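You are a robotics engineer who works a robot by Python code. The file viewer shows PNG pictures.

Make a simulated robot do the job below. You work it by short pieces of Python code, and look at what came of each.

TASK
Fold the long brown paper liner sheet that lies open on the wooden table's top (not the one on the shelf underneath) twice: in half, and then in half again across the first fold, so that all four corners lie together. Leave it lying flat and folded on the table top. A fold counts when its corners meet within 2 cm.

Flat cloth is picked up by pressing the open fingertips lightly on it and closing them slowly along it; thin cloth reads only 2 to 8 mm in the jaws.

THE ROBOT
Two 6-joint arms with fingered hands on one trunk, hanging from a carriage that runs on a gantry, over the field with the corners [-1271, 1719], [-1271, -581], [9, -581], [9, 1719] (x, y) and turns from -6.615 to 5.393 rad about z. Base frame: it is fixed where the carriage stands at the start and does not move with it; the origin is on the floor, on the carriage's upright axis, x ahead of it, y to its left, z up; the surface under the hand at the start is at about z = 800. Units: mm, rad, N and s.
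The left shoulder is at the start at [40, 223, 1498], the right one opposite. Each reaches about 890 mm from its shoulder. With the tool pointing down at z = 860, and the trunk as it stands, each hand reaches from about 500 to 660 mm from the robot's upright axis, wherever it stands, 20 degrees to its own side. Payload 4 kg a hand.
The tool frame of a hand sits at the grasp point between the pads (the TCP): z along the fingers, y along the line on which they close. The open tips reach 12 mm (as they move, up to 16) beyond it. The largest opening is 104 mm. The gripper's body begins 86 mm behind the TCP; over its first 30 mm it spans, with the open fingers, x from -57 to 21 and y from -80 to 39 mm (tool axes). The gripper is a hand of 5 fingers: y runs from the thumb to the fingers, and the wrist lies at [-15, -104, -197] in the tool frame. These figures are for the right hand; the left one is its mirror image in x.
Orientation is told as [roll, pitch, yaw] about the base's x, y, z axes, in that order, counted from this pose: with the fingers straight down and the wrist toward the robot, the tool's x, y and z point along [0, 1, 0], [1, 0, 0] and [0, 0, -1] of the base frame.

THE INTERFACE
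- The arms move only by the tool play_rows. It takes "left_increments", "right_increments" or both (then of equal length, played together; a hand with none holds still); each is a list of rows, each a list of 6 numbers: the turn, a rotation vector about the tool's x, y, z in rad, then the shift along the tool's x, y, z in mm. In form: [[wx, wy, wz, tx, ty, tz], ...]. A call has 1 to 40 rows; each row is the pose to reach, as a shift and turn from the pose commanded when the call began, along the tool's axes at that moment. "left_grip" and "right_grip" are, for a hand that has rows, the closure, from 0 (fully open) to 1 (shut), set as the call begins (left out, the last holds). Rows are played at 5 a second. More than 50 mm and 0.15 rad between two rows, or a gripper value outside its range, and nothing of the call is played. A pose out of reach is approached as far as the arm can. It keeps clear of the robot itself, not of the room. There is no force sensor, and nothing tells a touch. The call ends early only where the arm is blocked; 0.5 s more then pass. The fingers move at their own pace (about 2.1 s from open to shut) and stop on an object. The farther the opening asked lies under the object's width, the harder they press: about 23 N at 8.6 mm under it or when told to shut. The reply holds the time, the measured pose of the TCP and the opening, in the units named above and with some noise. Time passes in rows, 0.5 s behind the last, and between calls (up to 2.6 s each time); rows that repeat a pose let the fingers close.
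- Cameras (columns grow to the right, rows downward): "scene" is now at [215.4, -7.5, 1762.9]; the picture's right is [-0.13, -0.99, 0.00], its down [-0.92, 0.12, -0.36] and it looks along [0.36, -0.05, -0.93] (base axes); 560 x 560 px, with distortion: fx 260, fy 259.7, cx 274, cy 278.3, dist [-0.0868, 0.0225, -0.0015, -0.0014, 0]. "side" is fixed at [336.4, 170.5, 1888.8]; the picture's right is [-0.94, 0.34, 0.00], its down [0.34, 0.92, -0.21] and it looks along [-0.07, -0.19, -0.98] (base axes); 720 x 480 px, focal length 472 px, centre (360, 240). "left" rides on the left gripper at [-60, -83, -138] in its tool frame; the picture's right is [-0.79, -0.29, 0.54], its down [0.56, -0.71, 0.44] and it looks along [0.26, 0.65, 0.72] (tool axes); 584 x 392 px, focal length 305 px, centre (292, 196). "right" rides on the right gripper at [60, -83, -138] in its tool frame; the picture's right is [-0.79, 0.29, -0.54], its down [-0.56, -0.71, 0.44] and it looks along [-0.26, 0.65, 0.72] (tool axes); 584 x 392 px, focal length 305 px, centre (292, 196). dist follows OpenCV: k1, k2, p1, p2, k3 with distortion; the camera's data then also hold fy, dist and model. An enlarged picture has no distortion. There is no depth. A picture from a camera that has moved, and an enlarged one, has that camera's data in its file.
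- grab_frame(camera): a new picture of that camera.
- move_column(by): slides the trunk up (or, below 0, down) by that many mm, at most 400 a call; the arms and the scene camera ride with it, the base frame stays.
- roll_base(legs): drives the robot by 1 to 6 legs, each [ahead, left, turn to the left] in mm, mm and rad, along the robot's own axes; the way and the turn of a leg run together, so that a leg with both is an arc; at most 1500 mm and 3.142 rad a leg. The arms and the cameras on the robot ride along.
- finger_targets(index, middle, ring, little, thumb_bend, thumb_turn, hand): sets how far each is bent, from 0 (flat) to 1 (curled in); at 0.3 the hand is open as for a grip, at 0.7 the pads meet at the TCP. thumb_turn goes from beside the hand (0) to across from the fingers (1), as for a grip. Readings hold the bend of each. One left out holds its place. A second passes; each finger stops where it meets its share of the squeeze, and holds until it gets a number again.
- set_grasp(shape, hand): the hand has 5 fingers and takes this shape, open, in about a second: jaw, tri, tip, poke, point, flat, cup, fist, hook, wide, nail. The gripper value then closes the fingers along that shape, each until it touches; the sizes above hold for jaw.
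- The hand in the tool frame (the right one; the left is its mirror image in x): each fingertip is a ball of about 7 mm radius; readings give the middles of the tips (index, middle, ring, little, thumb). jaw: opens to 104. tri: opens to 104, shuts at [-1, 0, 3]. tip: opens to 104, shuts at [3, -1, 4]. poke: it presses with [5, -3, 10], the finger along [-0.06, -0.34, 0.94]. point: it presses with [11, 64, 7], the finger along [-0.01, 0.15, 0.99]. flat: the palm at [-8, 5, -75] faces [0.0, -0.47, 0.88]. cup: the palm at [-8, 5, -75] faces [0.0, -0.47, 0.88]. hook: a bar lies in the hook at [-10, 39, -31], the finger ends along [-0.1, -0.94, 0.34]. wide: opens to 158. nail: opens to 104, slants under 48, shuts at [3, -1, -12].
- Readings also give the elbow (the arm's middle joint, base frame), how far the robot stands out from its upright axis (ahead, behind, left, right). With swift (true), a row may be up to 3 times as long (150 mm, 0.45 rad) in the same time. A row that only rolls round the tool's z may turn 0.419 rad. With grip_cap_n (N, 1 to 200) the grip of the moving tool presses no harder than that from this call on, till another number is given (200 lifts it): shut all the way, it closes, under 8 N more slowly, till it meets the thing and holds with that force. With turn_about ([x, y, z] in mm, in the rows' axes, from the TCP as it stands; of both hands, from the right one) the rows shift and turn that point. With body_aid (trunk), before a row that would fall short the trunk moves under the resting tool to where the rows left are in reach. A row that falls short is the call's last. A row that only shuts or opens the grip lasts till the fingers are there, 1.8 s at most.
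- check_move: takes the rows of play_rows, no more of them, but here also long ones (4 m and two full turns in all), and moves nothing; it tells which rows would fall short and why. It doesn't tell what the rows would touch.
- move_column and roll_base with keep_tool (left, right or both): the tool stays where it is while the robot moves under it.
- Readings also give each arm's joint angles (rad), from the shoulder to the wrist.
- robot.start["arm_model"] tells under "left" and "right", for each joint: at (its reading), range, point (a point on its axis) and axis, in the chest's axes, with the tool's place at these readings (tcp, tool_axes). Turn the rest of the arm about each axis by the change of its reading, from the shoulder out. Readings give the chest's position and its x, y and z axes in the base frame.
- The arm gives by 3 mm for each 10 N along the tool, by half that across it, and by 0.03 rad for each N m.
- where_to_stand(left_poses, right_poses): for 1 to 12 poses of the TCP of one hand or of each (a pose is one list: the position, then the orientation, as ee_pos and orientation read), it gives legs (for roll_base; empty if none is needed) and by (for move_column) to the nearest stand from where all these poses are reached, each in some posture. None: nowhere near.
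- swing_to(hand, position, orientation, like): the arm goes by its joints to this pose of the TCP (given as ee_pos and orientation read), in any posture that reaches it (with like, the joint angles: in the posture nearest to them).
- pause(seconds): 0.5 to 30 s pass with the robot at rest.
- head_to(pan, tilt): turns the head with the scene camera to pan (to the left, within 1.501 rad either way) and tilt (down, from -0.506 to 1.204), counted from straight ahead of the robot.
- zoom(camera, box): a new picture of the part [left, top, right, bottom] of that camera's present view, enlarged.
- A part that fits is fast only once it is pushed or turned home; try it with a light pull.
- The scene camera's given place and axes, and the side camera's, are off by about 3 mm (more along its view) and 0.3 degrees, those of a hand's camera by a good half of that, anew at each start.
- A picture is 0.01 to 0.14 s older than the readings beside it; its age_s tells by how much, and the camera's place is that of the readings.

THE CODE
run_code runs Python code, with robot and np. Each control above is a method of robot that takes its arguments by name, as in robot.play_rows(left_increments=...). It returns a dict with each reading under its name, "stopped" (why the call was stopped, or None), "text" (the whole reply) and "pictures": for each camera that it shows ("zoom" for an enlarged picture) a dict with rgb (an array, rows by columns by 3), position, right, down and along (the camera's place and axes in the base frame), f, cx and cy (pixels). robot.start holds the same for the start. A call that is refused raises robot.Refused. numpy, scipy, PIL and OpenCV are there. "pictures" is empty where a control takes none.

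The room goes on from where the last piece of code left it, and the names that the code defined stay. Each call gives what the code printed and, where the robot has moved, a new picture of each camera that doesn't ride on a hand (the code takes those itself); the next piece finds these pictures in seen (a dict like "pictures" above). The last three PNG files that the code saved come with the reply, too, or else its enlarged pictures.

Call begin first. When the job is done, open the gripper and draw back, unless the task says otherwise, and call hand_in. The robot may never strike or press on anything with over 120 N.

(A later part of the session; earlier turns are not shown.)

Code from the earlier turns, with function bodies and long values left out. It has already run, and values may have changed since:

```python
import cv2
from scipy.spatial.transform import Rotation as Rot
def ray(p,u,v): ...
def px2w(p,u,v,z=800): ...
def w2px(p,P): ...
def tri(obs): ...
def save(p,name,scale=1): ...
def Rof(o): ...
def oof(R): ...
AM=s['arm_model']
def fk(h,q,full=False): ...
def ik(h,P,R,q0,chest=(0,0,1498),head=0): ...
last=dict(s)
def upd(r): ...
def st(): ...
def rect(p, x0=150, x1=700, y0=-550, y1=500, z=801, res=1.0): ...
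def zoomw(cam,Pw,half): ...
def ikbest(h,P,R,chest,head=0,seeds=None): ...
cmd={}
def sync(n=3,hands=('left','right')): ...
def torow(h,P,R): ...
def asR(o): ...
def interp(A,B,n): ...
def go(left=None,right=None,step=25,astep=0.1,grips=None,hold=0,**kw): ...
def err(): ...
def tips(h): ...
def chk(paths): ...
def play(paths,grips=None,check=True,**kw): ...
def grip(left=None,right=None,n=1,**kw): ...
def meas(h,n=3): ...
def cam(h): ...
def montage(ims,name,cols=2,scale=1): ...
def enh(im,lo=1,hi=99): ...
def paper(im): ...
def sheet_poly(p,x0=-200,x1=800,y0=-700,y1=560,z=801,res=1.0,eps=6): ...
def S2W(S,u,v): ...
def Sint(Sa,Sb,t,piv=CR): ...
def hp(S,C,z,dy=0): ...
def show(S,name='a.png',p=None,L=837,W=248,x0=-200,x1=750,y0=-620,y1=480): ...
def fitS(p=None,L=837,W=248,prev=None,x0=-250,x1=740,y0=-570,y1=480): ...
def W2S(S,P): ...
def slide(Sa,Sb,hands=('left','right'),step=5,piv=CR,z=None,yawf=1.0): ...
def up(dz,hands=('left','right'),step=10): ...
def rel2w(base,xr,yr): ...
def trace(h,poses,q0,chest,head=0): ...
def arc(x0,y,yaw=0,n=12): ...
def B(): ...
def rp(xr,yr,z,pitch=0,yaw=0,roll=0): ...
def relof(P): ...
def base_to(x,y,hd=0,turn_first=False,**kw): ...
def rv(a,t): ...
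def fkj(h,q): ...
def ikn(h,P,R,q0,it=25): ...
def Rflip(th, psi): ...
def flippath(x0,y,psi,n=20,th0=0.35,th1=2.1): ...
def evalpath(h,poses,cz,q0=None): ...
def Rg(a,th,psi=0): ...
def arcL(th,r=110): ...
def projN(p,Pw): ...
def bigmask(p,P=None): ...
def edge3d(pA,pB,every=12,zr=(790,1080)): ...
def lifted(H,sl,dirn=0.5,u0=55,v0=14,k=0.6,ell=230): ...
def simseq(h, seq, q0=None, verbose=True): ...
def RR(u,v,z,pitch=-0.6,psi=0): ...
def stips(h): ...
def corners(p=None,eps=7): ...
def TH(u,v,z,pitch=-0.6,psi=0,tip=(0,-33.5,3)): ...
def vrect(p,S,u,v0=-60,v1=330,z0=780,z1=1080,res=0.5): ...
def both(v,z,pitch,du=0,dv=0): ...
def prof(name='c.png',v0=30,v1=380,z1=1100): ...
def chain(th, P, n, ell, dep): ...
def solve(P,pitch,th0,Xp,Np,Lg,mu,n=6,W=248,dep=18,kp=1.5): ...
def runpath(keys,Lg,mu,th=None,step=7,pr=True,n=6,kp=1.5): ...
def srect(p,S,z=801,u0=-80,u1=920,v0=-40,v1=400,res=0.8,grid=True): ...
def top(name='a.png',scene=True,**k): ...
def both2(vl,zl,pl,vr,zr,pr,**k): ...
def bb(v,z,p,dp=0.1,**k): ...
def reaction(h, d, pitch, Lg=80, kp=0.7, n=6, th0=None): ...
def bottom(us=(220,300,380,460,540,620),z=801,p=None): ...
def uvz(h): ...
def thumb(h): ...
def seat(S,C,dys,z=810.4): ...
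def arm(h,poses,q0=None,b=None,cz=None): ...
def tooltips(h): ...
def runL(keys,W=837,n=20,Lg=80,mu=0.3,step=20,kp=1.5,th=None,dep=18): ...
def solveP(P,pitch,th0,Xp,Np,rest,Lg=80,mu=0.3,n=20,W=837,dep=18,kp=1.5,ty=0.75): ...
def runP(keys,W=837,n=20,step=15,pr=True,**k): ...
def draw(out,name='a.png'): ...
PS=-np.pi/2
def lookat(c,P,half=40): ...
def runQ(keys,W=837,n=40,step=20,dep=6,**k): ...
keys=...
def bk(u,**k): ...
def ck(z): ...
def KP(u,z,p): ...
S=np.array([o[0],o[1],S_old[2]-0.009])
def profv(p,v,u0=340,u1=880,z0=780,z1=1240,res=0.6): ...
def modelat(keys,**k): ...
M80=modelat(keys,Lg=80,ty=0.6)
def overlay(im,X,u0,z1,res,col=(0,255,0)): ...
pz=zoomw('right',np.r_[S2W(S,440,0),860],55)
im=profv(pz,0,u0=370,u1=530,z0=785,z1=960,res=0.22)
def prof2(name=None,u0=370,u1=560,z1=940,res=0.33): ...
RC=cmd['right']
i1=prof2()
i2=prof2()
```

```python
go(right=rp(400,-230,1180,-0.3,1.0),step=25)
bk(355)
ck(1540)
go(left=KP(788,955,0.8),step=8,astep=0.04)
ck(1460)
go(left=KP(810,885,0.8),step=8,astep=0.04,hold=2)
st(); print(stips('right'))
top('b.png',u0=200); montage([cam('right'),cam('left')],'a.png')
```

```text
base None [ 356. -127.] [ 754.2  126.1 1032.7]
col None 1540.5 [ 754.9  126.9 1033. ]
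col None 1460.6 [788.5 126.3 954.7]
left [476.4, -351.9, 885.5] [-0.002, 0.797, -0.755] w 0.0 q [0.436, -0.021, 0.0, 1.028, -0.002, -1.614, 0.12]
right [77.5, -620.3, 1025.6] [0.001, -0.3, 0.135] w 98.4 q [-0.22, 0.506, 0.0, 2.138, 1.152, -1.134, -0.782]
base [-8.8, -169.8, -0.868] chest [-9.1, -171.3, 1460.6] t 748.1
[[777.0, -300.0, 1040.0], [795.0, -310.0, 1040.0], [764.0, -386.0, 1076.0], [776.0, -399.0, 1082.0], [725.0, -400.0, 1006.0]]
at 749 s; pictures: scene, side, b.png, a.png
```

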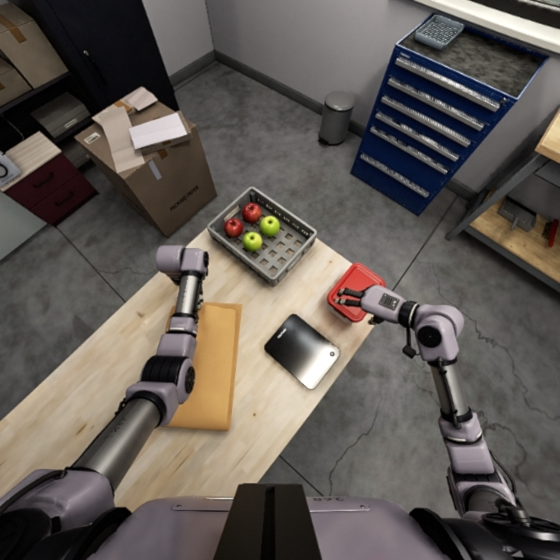

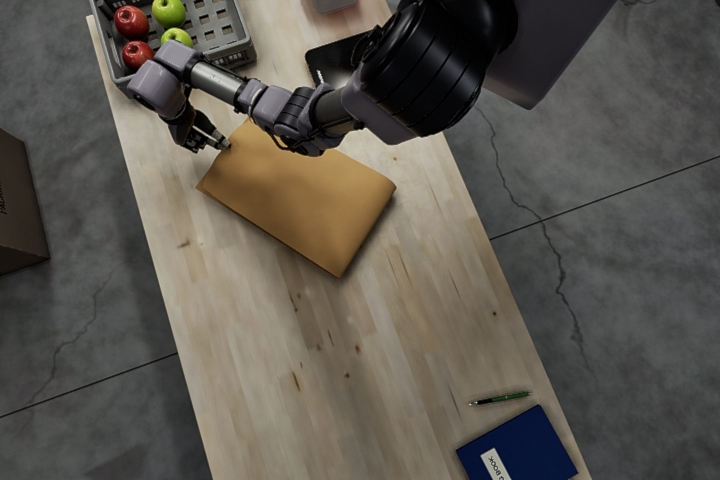

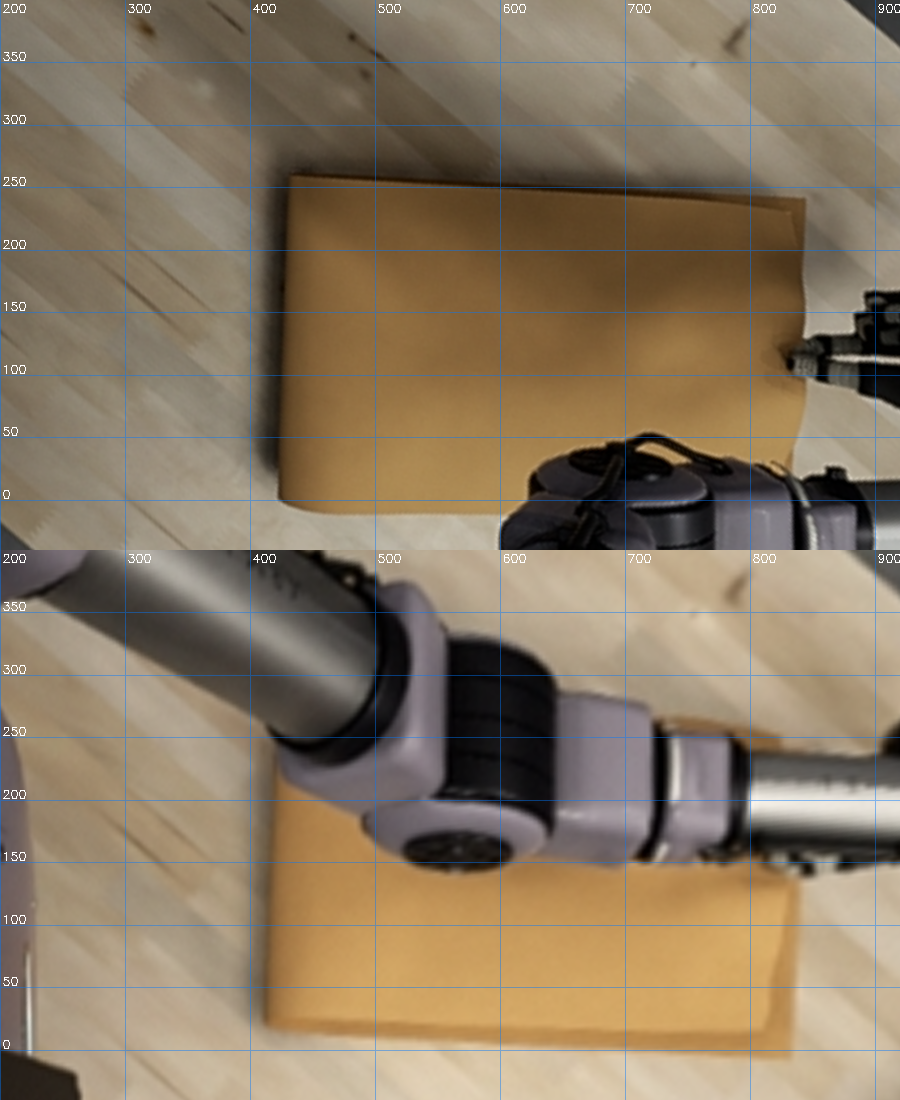

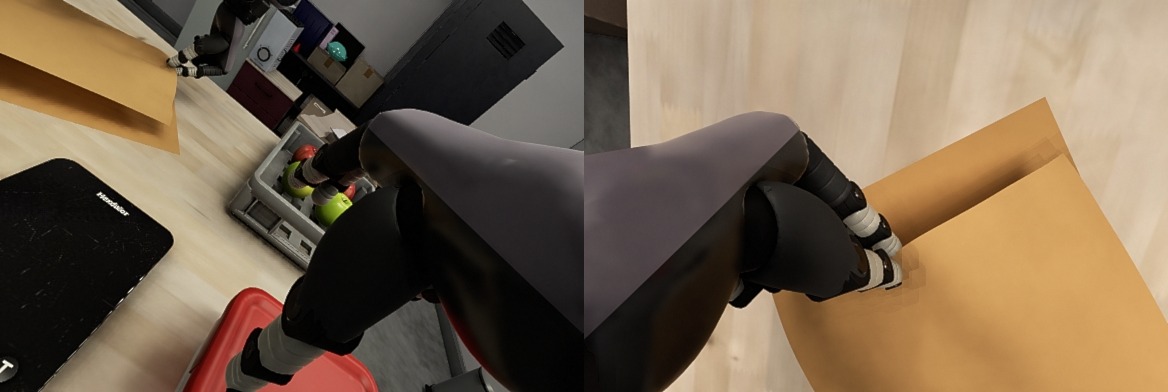

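```python
S_old=S.copy(); o=S2W(S_old,-2.5,32.8); S=np.array([o[0],o[1],S_old[2]-0.046]); print(S,uvz('left'))
VP=125.0; YW=0.04
go(left=KP(816,862,0.85),step=5,astep=0.03,hold=2)
go(right=rp(330,-200,1060,-0.25,1.75),step=20,hold=1)
st(); print(stips('right'))
pr=cam('right')
top('b.png',u0=200); montage([pr,cam('left')],'a.png'); save(profv(pr,0,u0=380,u1=900,z1=960,res=0.45),'c.png')
```

```text
[-119.754  206.814    0.659] [807.4 130.5 885. ]
left [476.4, -362.5, 863.1] [0.003, 0.853, -0.875] w 0.0 q [0.565, -0.044, 0.0, 0.723, -0.037, -1.496, 0.021]
right [51.9, -550.3, 1062.2] [-0.004, -0.254, 0.884] w 98.4 q [-0.047, 0.483, 0.0, 2.155, 1.463, -1.772, -1.136]
base [-8.8, -169.9, -0.868] chest [-9.1, -171.4, 1460.6] t 753.4
[[681.0, -275.0, 1074.0], [701.0, -269.0, 1074.0], [733.0, -342.0, 1114.0], [751.0, -343.0, 1120.0], [716.0, -383.0, 1045.0]]
at 753 s; pictures: scene, side, b.png, a.png, c.png
```

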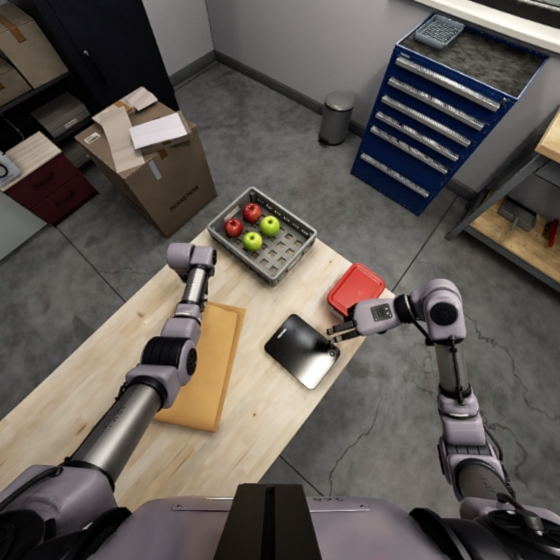

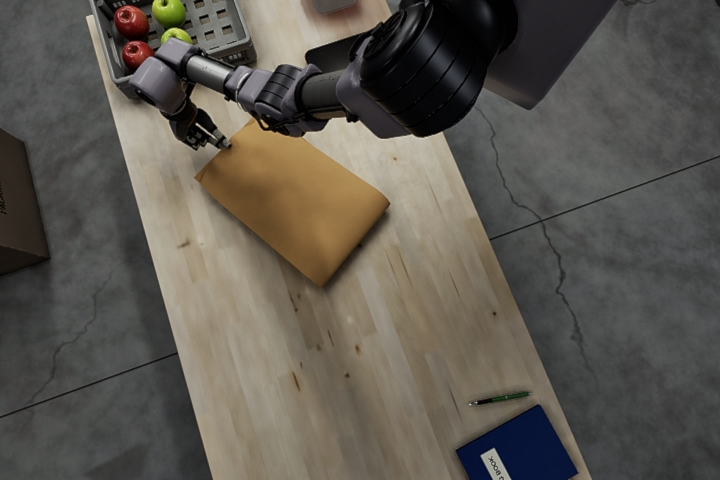

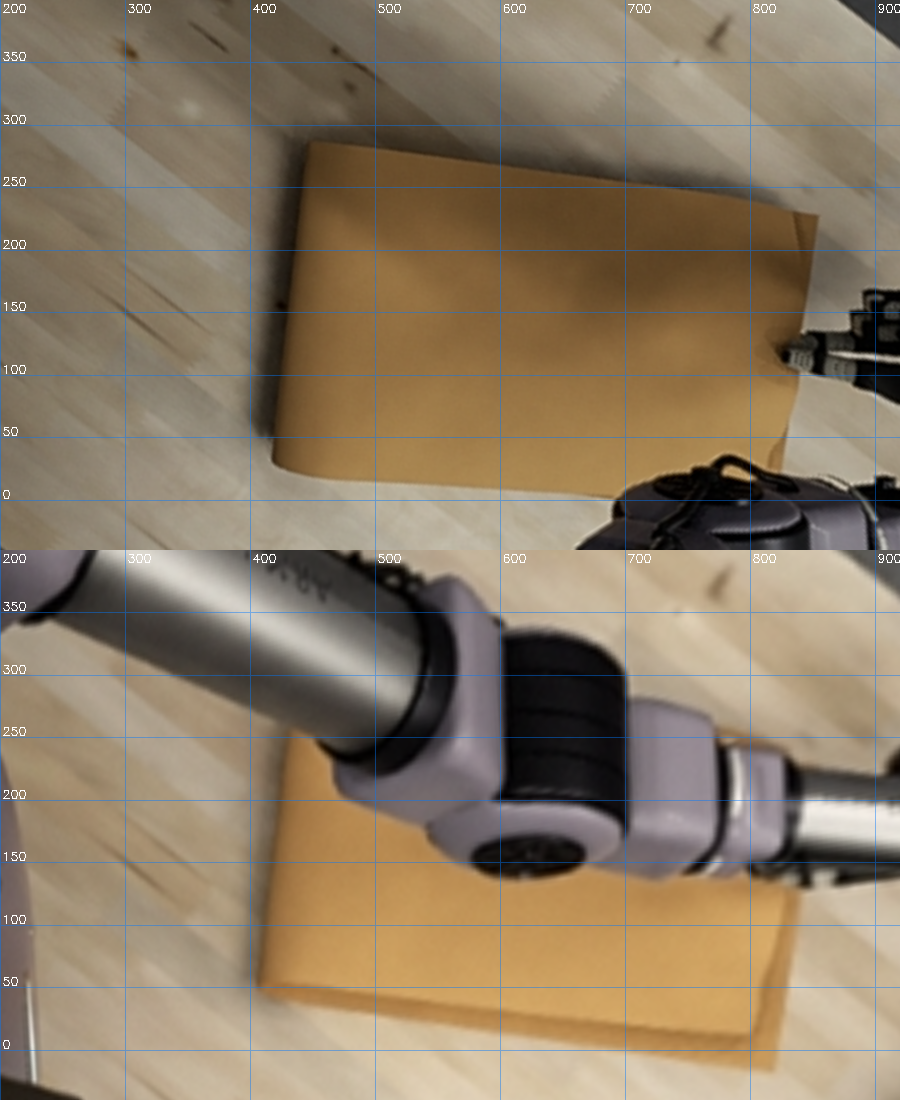

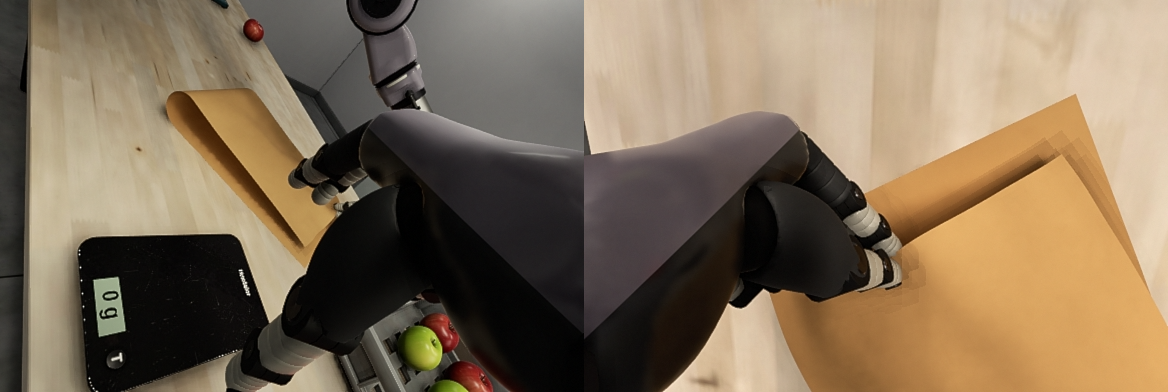

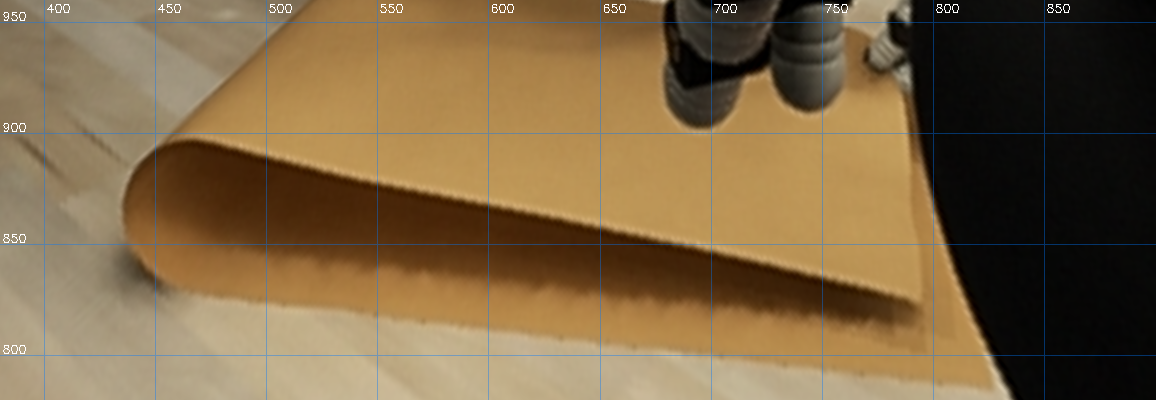

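```python
S_old=S.copy(); o=S2W(S_old,-9,100); S=np.array([o[0],o[1],S_old[2]-0.139]); print(S,uvz('left'))
ck(1415)
P,R=cmd['left']; ud=np.r_[np.sin(S[2]),-np.cos(S[2]),0]
go(left=(P+ud*15+[0,0,-6],R),step=3,hold=2)
print(uvz('left'))
pr=cam('right')
top('b.png',u0=200); montage([pr,cam('left')],'a.png'); save(profv(pr,0,u0=380,u1=900,z1=960,res=0.45),'c.png')
```

```text
[-46.187 275.144   0.52 ] [813.6 139.1 862. ]
col None 1415.7 [813.4 138.1 862.6]
[828.4 138.1 856.6]
at 758 s; pictures: scene, side, b.png, a.png, c.png
```

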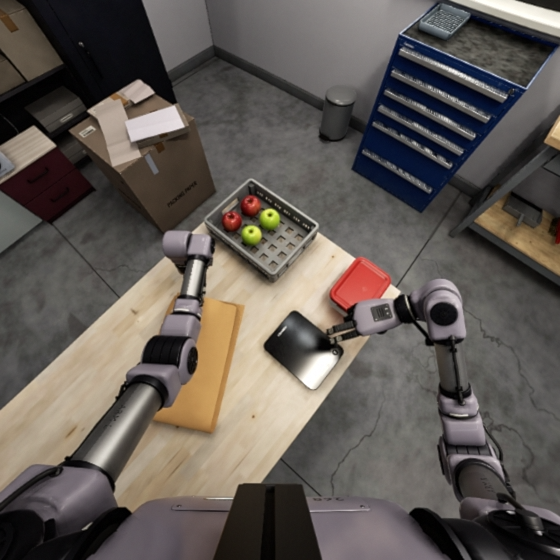

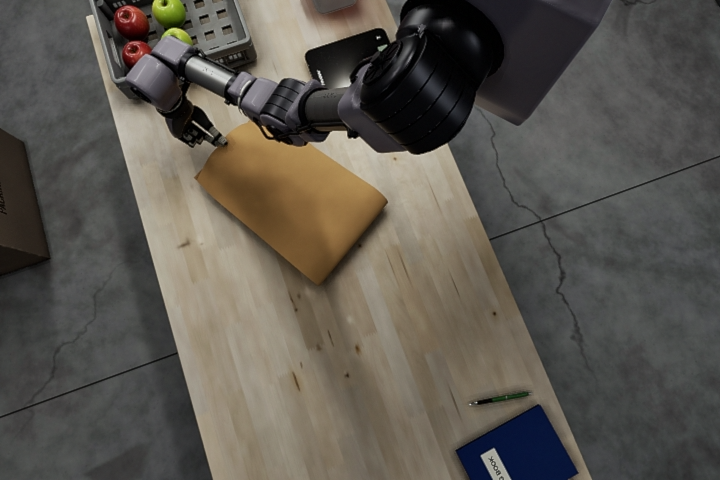

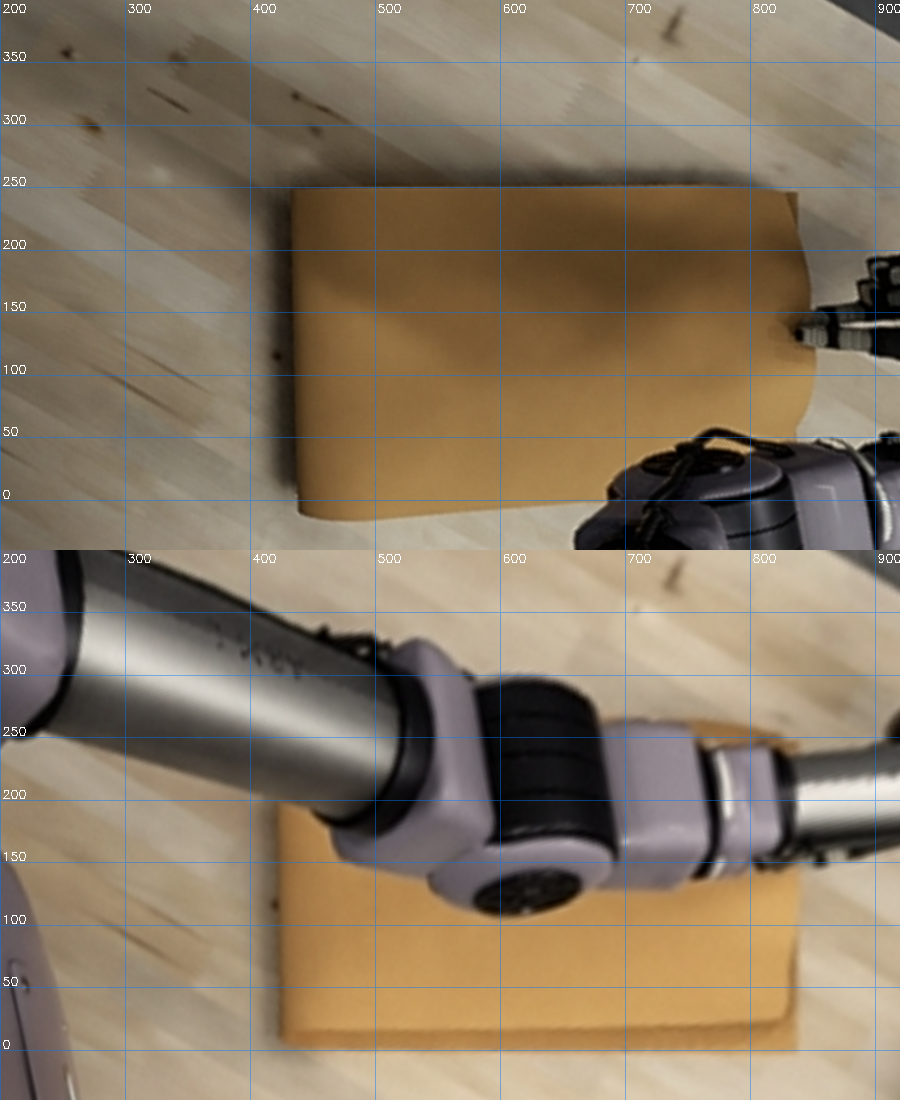

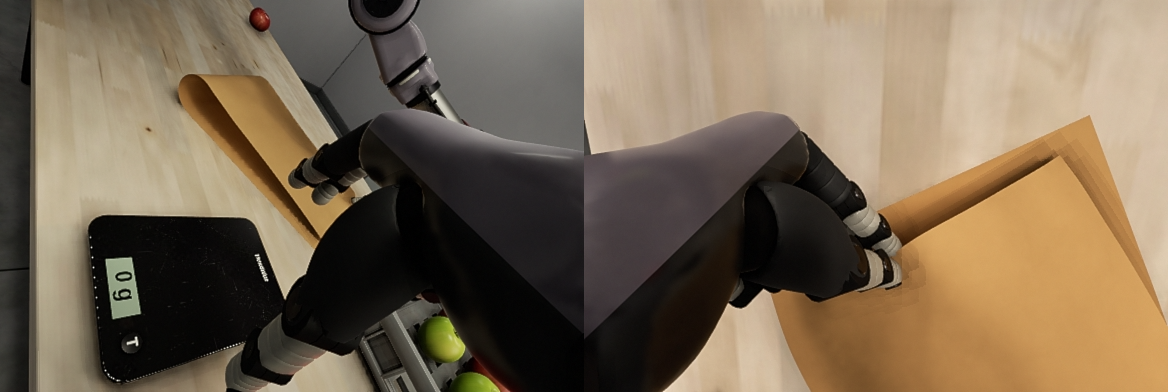

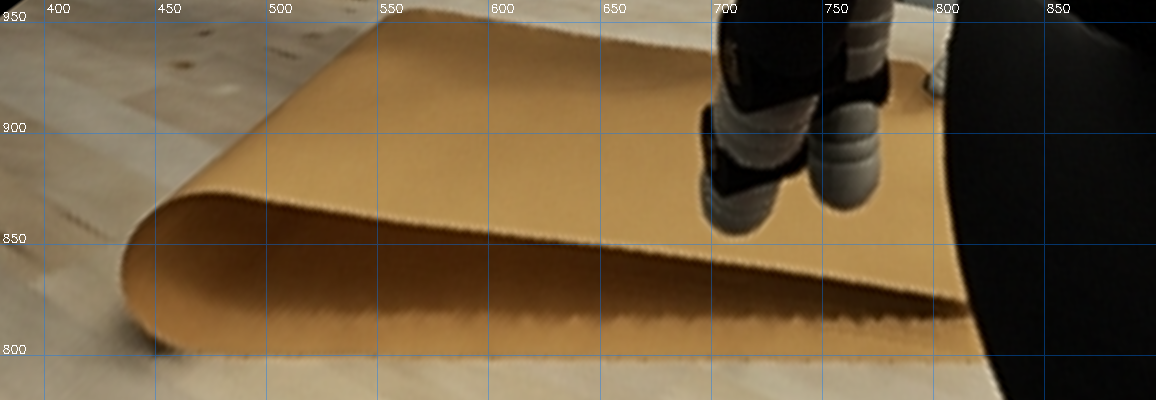

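```python
P,R=cmd['left']; vd=np.r_[np.cos(S[2]),np.sin(S[2]),0]
go(left=(P+ud*3-vd*9+[0,0,-4],Rot.from_euler('z',-0.015).as_matrix()@R),step=3,hold=1)
a=cam('left')
play({'left':[cmd['left']]*4},{'left':0.72},check=False)
b_=cam('left')
P,R=cmd['left']
go(left=(P+ud*35+[0,0,25],R),step=6,hold=2)
P,R=cmd['left']
go(left=(P+ud*5+[0,0,60],R),step=15,hold=2)
pr=cam('right')
top('b.png',u0=200); montage([a,b_,pr,cam('left')],'a.png'); save(profv(pr,0,u0=380,u1=900,z1=960,res=0.45),'c.png')
```

```text
at 766 s; pictures: scene, side, b.png, a.png, c.png
```

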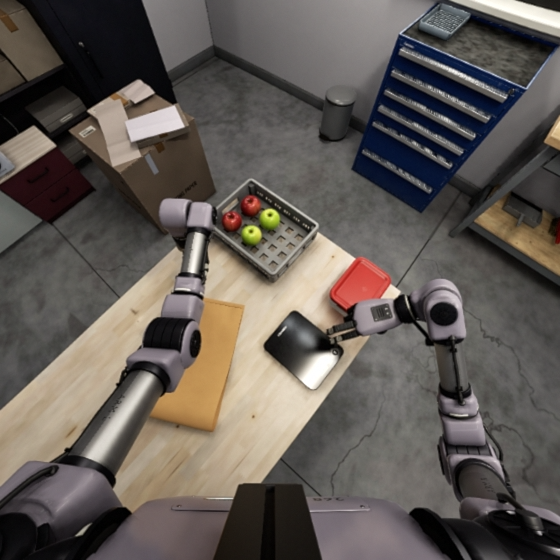

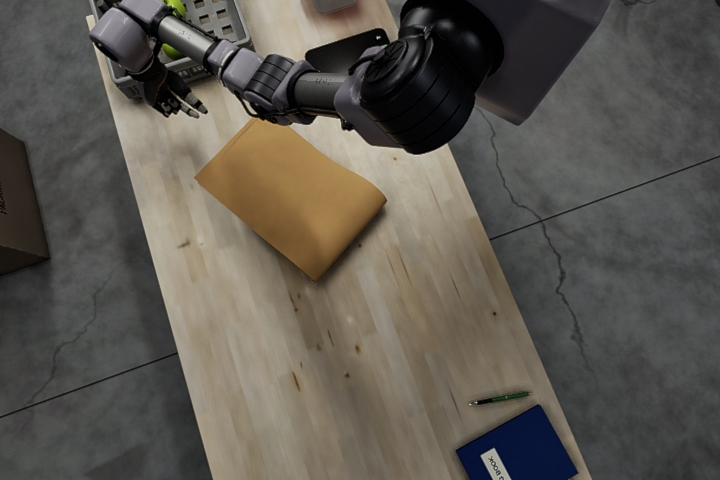

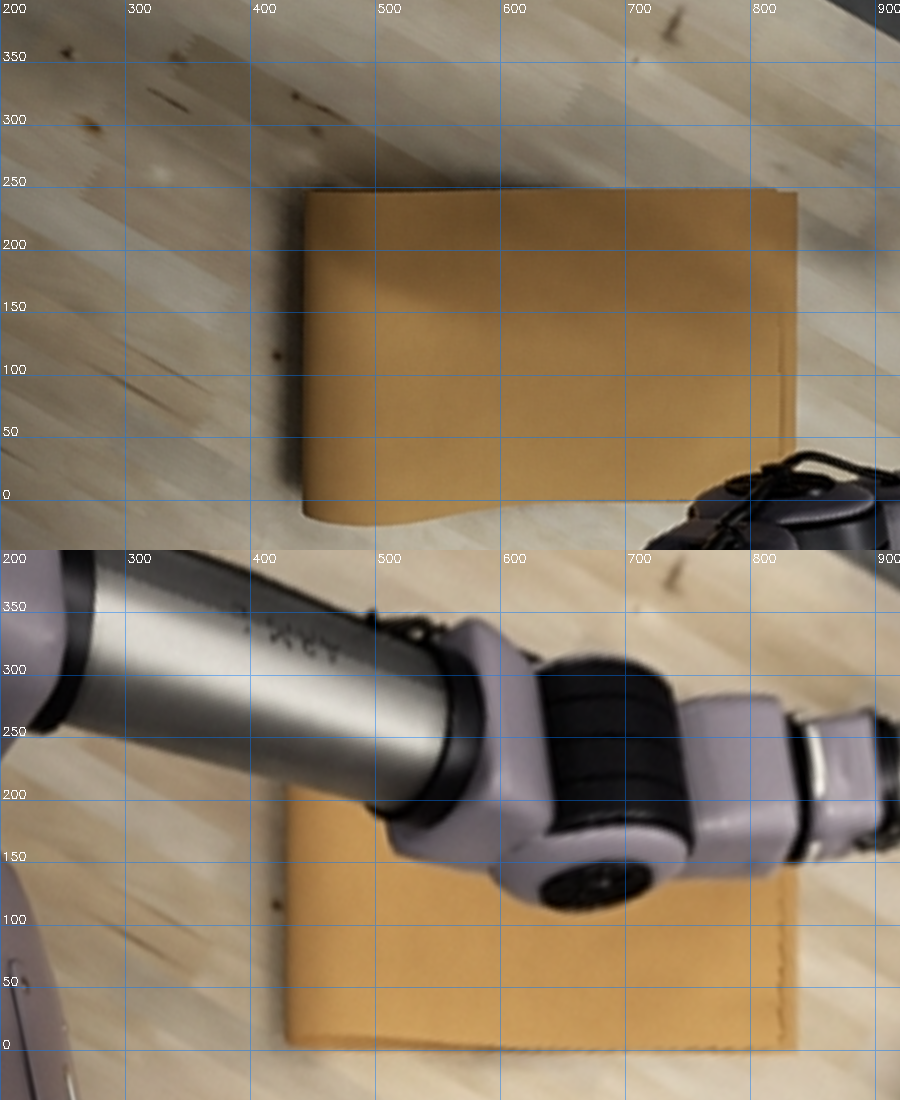

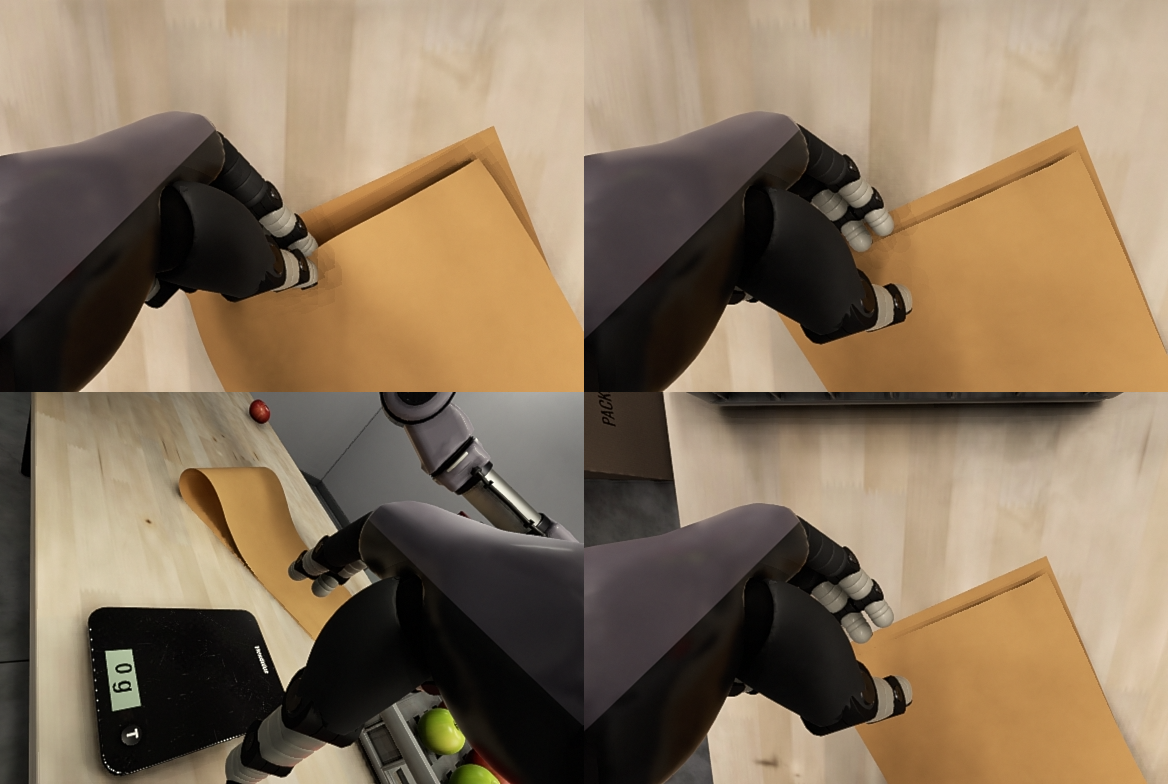

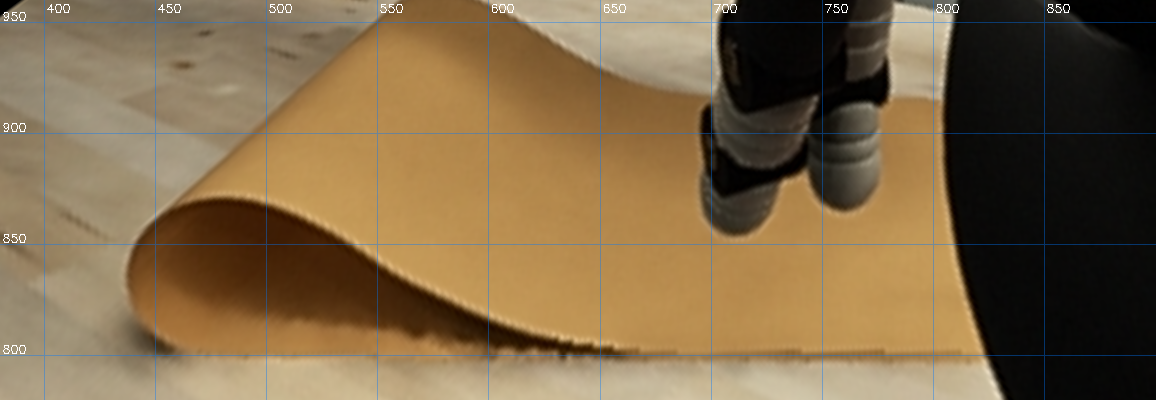

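```python
ps=cam('side')
o1,d1=ray(ps,532,108); o2,d2=ray(ps,517,124); o2=o2+np.array([0,0,44.9])
A=np.zeros((3,3));b=np.zeros(3)
for o,d in((o1,d1),(o2,d2)):
    M=np.eye(3)-np.outer(d,d);A+=M;b+=M@o
X=np.linalg.solve(A,b); print(X, X[2]-1460.6, last['stands out'])
print(AM['left']['point'], last['left_elbow'],last['right_elbow'])
upd(robot.head_to(pan=0,tilt=1.2))
print([k for k in robot.start.keys()])
print(robot.start['text'][:3000])
```

```text
[  67.361   -4.452 1398.847] -61.75264190837879 [639.0, 94.0, 286.0, 454.0]
[[40.0, 152.4, 0.0], [40.0, 223.0, 0.0], [92.8, 194.9, -84.1], [241.6, 129.3, -264.4], [313.0, 101.9, -334.0], [519.3, 107.5, -407.8], [552.4, 107.4, -451.7]] [324.3, -257.7, 1172.1] [-262.6, -464.8, 1109.6]
['stopped', 'text', 'clock', 'left_ee_pos', 'left_orientation', 'left_gripper_width', 'left_shape', 'left_bend', 'left_fingertips', 'left_joint angles', 'left_elbow', 'right_ee_pos', 'right_orientation', 'right_gripper_width', 'right_shape', 'right_bend', 'right_fingertips', 'right_joint angles', 'right_elbow', 'trunk travel left (down, up)', 'robot x, y, heading', 'stands out', 'chest position', 'chest axes', 'head pan, tilt', 'pictures', 'arm_model']
clock: 0.0
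left_ee_pos: [624.3, 93.3, 892.4]
left_orientation: [0.0, 0.0, 0.0]
left_gripper_width: 103.6
left_shape: jaw
left_bend: [0.3, 0.3, 0.3, 0.3, 0.3, 0.98]
left_fingertips: [[-10.7, 58.8, 2.5], [10.1, 58.7, 3.8], [30.3, 59.8, -0.1], [55.1, 54.6, -17.9], [-0.4, -59.1, 1.8]]
left_joint angles: [0.56, -0.276, 0.0, 0.527, -0.585, -0.511, 0.497]
left_elbow: [241.4, 126.8, 1232.7]
right_ee_pos: [536.7, -319.3, 1003.5]
right_orientation: [0.0, 0.001, 0.0]
right_gripper_width: 103.7
right_shape: jaw
right_bend: [0.3, 0.3, 0.3, 0.3, 0.3, 0.98]
right_fingertips: [[11.1, 57.6, 2.3], [-10.3, 58.8, 3.5], [-31.0, 59.4, 0.0], [-55.8, 55.3, -17.8], [-0.2, -58.8, 1.8]]
right_joint angles: [0.159, 0.134, 0.0, 1.62, 0.131, -1.133, 0.007]
right_elbow: [125.0, -268.6, 1167.8]
trunk travel left (down, up): [-671.0, 129.0]
robot x, y, heading: [-1.0, 1.1, 0.002]
stands out: [700.0, 94.0, 291.0, 381.0]
chest position: [0.4, -0.4, 1497.9]
chest axes: [[1.0, 0.0, 0.0], [0.0, 1.0, 0.0], [0.0, 0.0, 1.0]]
head pan, tilt: [-0.134, 1.201]
at 767 s; pictures: scene, side
```

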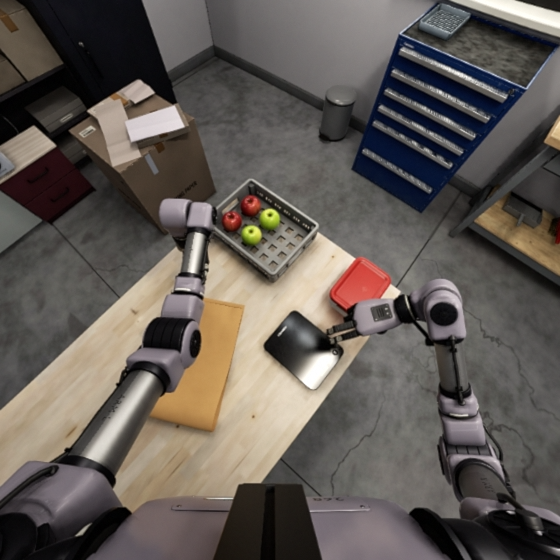

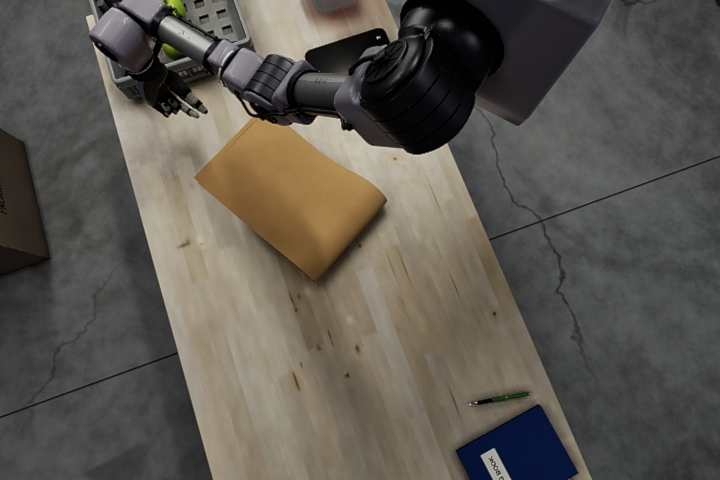

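```python
upd(robot.move_column(by=110)); sync()
go(left=rp(480,260,1120,0.0,0),step=25,astep=0.1)
for T in (rp(400,-100,1120,-0.5,2.3),rp(380,-80,1100,-0.45,2.2),rp(420,-150,1100,-0.4,2.1)):
    r=chk({'right':interp(cmd['right'],T,12)}); print(r)
    if not r:
        go(right=T,hold=1); break
p=cam('right'); b=B(); im=p['rgb'].copy()
for z in range(900,1500,50):
    u,v=w2px(p,[b[0],b[1],z])
    if 0<=u<584 and 0<=v<392: cv2.circle(im,(int(u),int(v)),2,(255,0,0),-1); cv2.putText(im,str(z),(int(u)+3,int(v)),0,0.35,(255,255,0),1)
save(im,'a.png',1.6); st()
```

```text
[('right hand would fall short', 'row 5, 6, 7, 8, 9, 10, 11, 12 (row 5: joint 5 at its end (1 is at the shoulder); short by 12.0 mm and 0.07 rad; no clear posture reaches the last pose from here; it does with the tool turned by [-0.07, -0.454, -0.244] rad about the base axes; with body_aid the robot looks for a place from which the rows are in reach)')]
[('right hand would fall short', 'row 5, 6, 7, 8, 9, 10, 11, 12 (row 5: joint 5 at its end (1 is at the shoulder); short by 10.0 mm and 0.035 rad; the last pose is in reach with the trunk moved by 100.0 mm; with body_aid the robot looks for a place from which the rows are in reach)')]
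[('right hand would fall short', 'row 7, 8, 9, 10, 11, 12 (row 7: joint 5 at its end (1 is at the shoulder); short by 11.0 mm and 0.052 rad; the last pose is in reach with the trunk moved by 50.0 mm; with body_aid the robot looks for a place from which the rows are in reach)')]
left [501.4, -367.8, 1122.2] [0.003, -0.002, -0.874] w 28.2 q [0.075, -0.045, 0.0, 2.049, -0.035, -1.475, -0.03]
right [52.3, -550.8, 1125.0] [-0.002, -0.253, 0.882] w 98.4 q [-0.045, 0.487, 0.0, 2.157, 1.466, -1.77, -1.131]
base [-8.8, -169.8, -0.868] chest [-6.8, -171.5, 1522.8] t 772.5
at 772 s; pictures: scene, side, a.png
```

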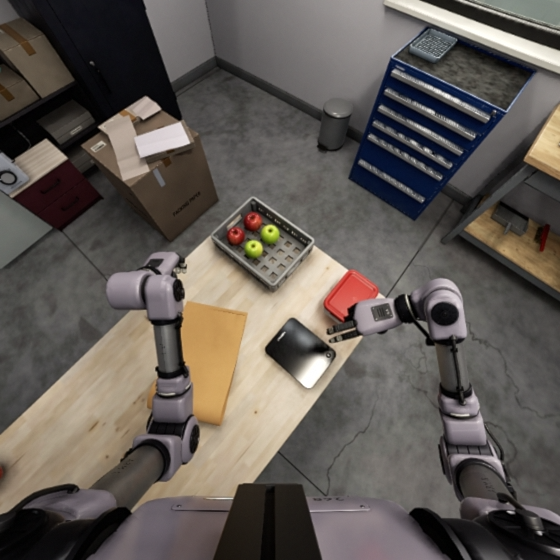

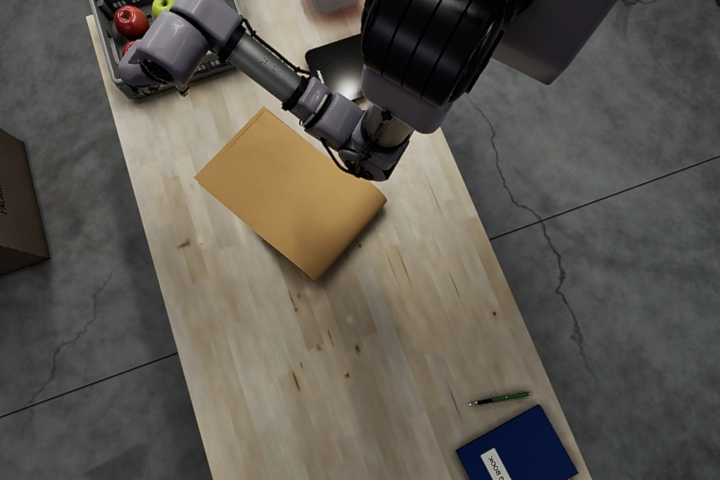

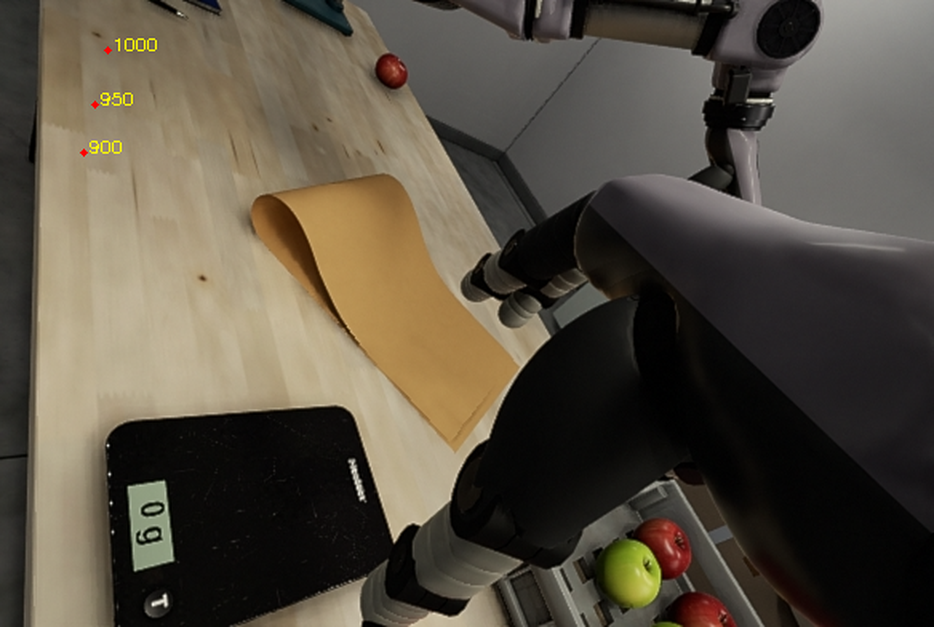

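```python
for T in (rp(380,-200,1150,-0.8,1.7),rp(380,-220,1130,-0.7,1.65),rp(400,-220,1130,-0.6,1.7),rp(380,-220,1100,-0.55,1.7)):
    r=chk({'right':interp(cmd['right'],T,12)}); print(r)
    if not r:
        go(right=T,hold=1); break
p=cam('right'); b=B(); im=p['rgb'].copy()
for z in range(900,1500,50):
    u,v=w2px(p,[b[0],b[1],z])
    if 0<=u<584 and 0<=v<392: cv2.circle(im,(int(u),int(v)),2,(255,0,0),-1); cv2.putText(im,str(z),(int(u)+3,int(v)),0,0.35,(255,255,0),1)
save(im,'a.png',1.6); st()
```

```text
[]
left [501.2, -367.7, 1121.8] [0.001, 0.0, -0.874] w 28.2 q [0.077, -0.047, 0.0, 2.047, -0.033, -1.477, -0.03]
right [83.8, -588.5, 1148.9] [-0.002, -0.8, 0.831] w 98.4 q [0.099, 0.567, 0.0, 1.684, 2.037, -1.656, -1.386]
base [-8.8, -169.8, -0.868] chest [-6.8, -171.3, 1522.8] t 774.1
at 774 s; pictures: scene, side, a.png
```

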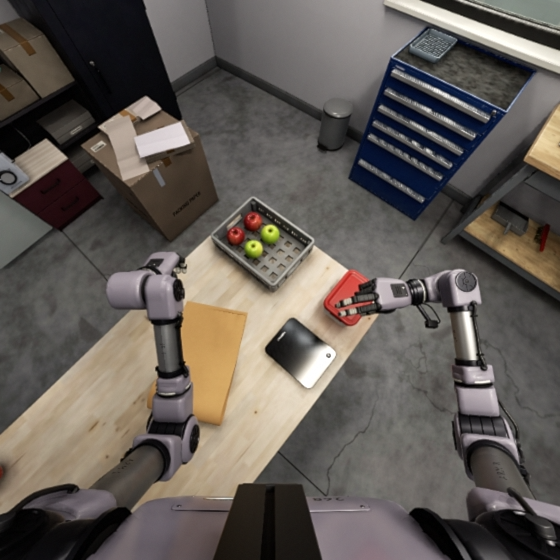

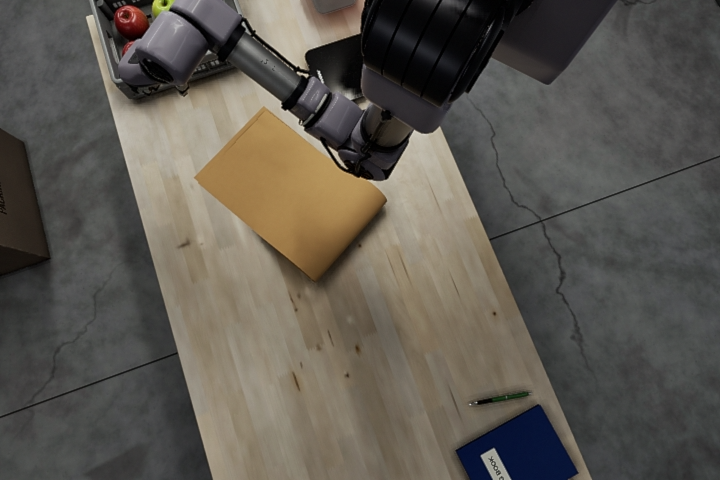

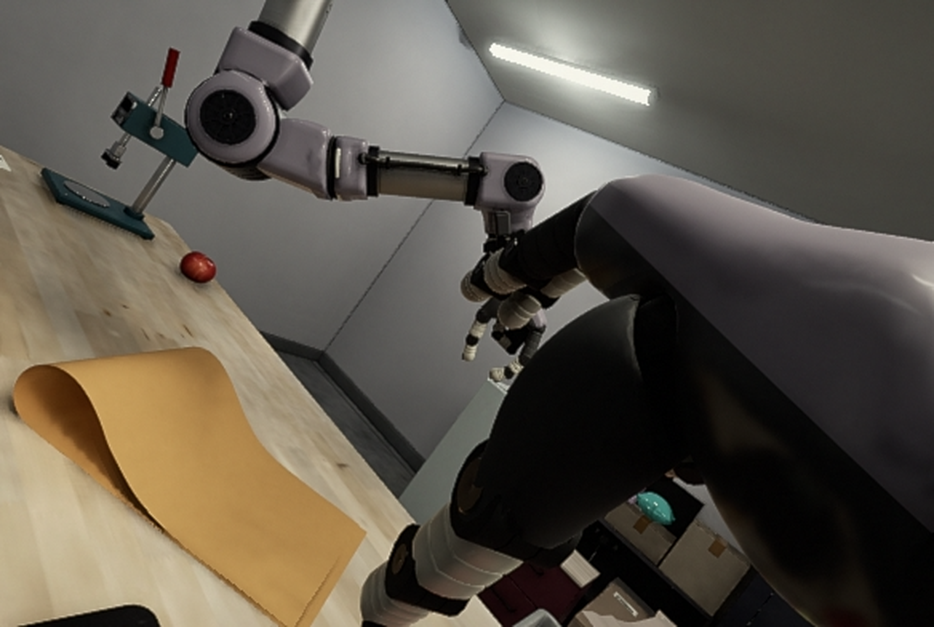

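```python
go(right=rp(450,-260,1120,-0.3,0.9),step=25)
go(right=rp(480,-200,1100,0,0.9),step=25)
upd(robot.set_grasp(shape='jaw',hand='left')); upd(robot.set_grasp(shape='jaw',hand='right'))
t=S2W(S,715,-362); print(t)
r=base_to(t[0],t[1],S[2],turn_first=True); print(r['stopped'],W2S(S,B()[:2]))
r=upd(robot.move_column(by=float(1420-last['chest position'][2]))); sync(); st()
print(last['left_elbow'],last['right_elbow'])
def RD(u,v,z,psi=0,pitch=0): return RR(u,v,z,pitch,psi)
for T in (RD(485,124,900),RD(462,124,812),RD(425,60,812),RD(425,190,812)):
    print(chk({'left':interp(cmd['left'],T,10)}),arm('left',interp(cmd['left'],T,10))[-1])
for T in (RD(770,124,812,np.pi/2),RD(770,124,812,1.2),RD(790,124,812,0.9)):
    print(chk({'right':interp(cmd['right'],T,10)}),arm('right',interp(cmd['right'],T,10))[-1])
top('b.png',u0=200)
```

```text
[  -5.27  -525.228]
None (np.float64(721.0347020150438), np.float64(-368.713591974638))
left [280.5, -71.0, 1019.6] [0.0, -0.002, 0.507] w 101.1 q [0.075, -0.045, 0.0, 2.046, -0.033, -1.471, -0.03]
right [507.9, -473.5, 995.5] [-0.003, 0.003, 1.416] w 98.4 q [0.168, 0.056, 0.0, 1.932, 0.543, -1.642, -0.728]
base [-8.1, -533.8, 0.517] chest [-7.0, -534.1, 1422.4] t 791.1
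[-26.7, -305.5, 1081.5] [222.9, -684.1, 1088.2]
[] [ 0.001  0.443  0.301  0.023 -0.1    0.     1.7   -0.094 -1.077 -0.012]
[] [ 0.     0.381  0.377  0.043 -0.024  0.     1.394 -0.031 -0.792  0.01 ]
[] [ 0.     0.4    0.473 -0.144  0.071  0.     1.587  0.068 -0.797  0.005]
[] [ 0.     0.36   0.454  0.259  0.053  0.     1.122  0.071 -0.737 -0.03 ]
[] [ 0.     0.258  0.182  0.453 -0.219  0.     0.917  0.459 -1.342 -1.58 ]
[('right hand would fall short', "row 7, 8, 9, 10 (row 7: the arm would meet the robot's body; short by 6.0 mm and 0.0 rad; another posture of the arm reaches the last pose; with body_aid the robot looks for a place from which the rows are in reach)")] [ 0.     0.358  0.153  0.302 -0.249  0.     1.13   0.376 -1.189 -1.257]
[('right hand would fall short', "row 7, 8, 9, 10 (row 7: the arm would meet the robot's body; short by 6.0 mm and 0.0 rad; another posture of the arm reaches the last pose; with body_aid the robot looks for a place from which the rows are in reach)")] [ 0.     0.421  0.147  0.202 -0.255  0.     1.254  0.281 -1.058 -0.992]
at 791 s; pictures: scene, side, b.png
```

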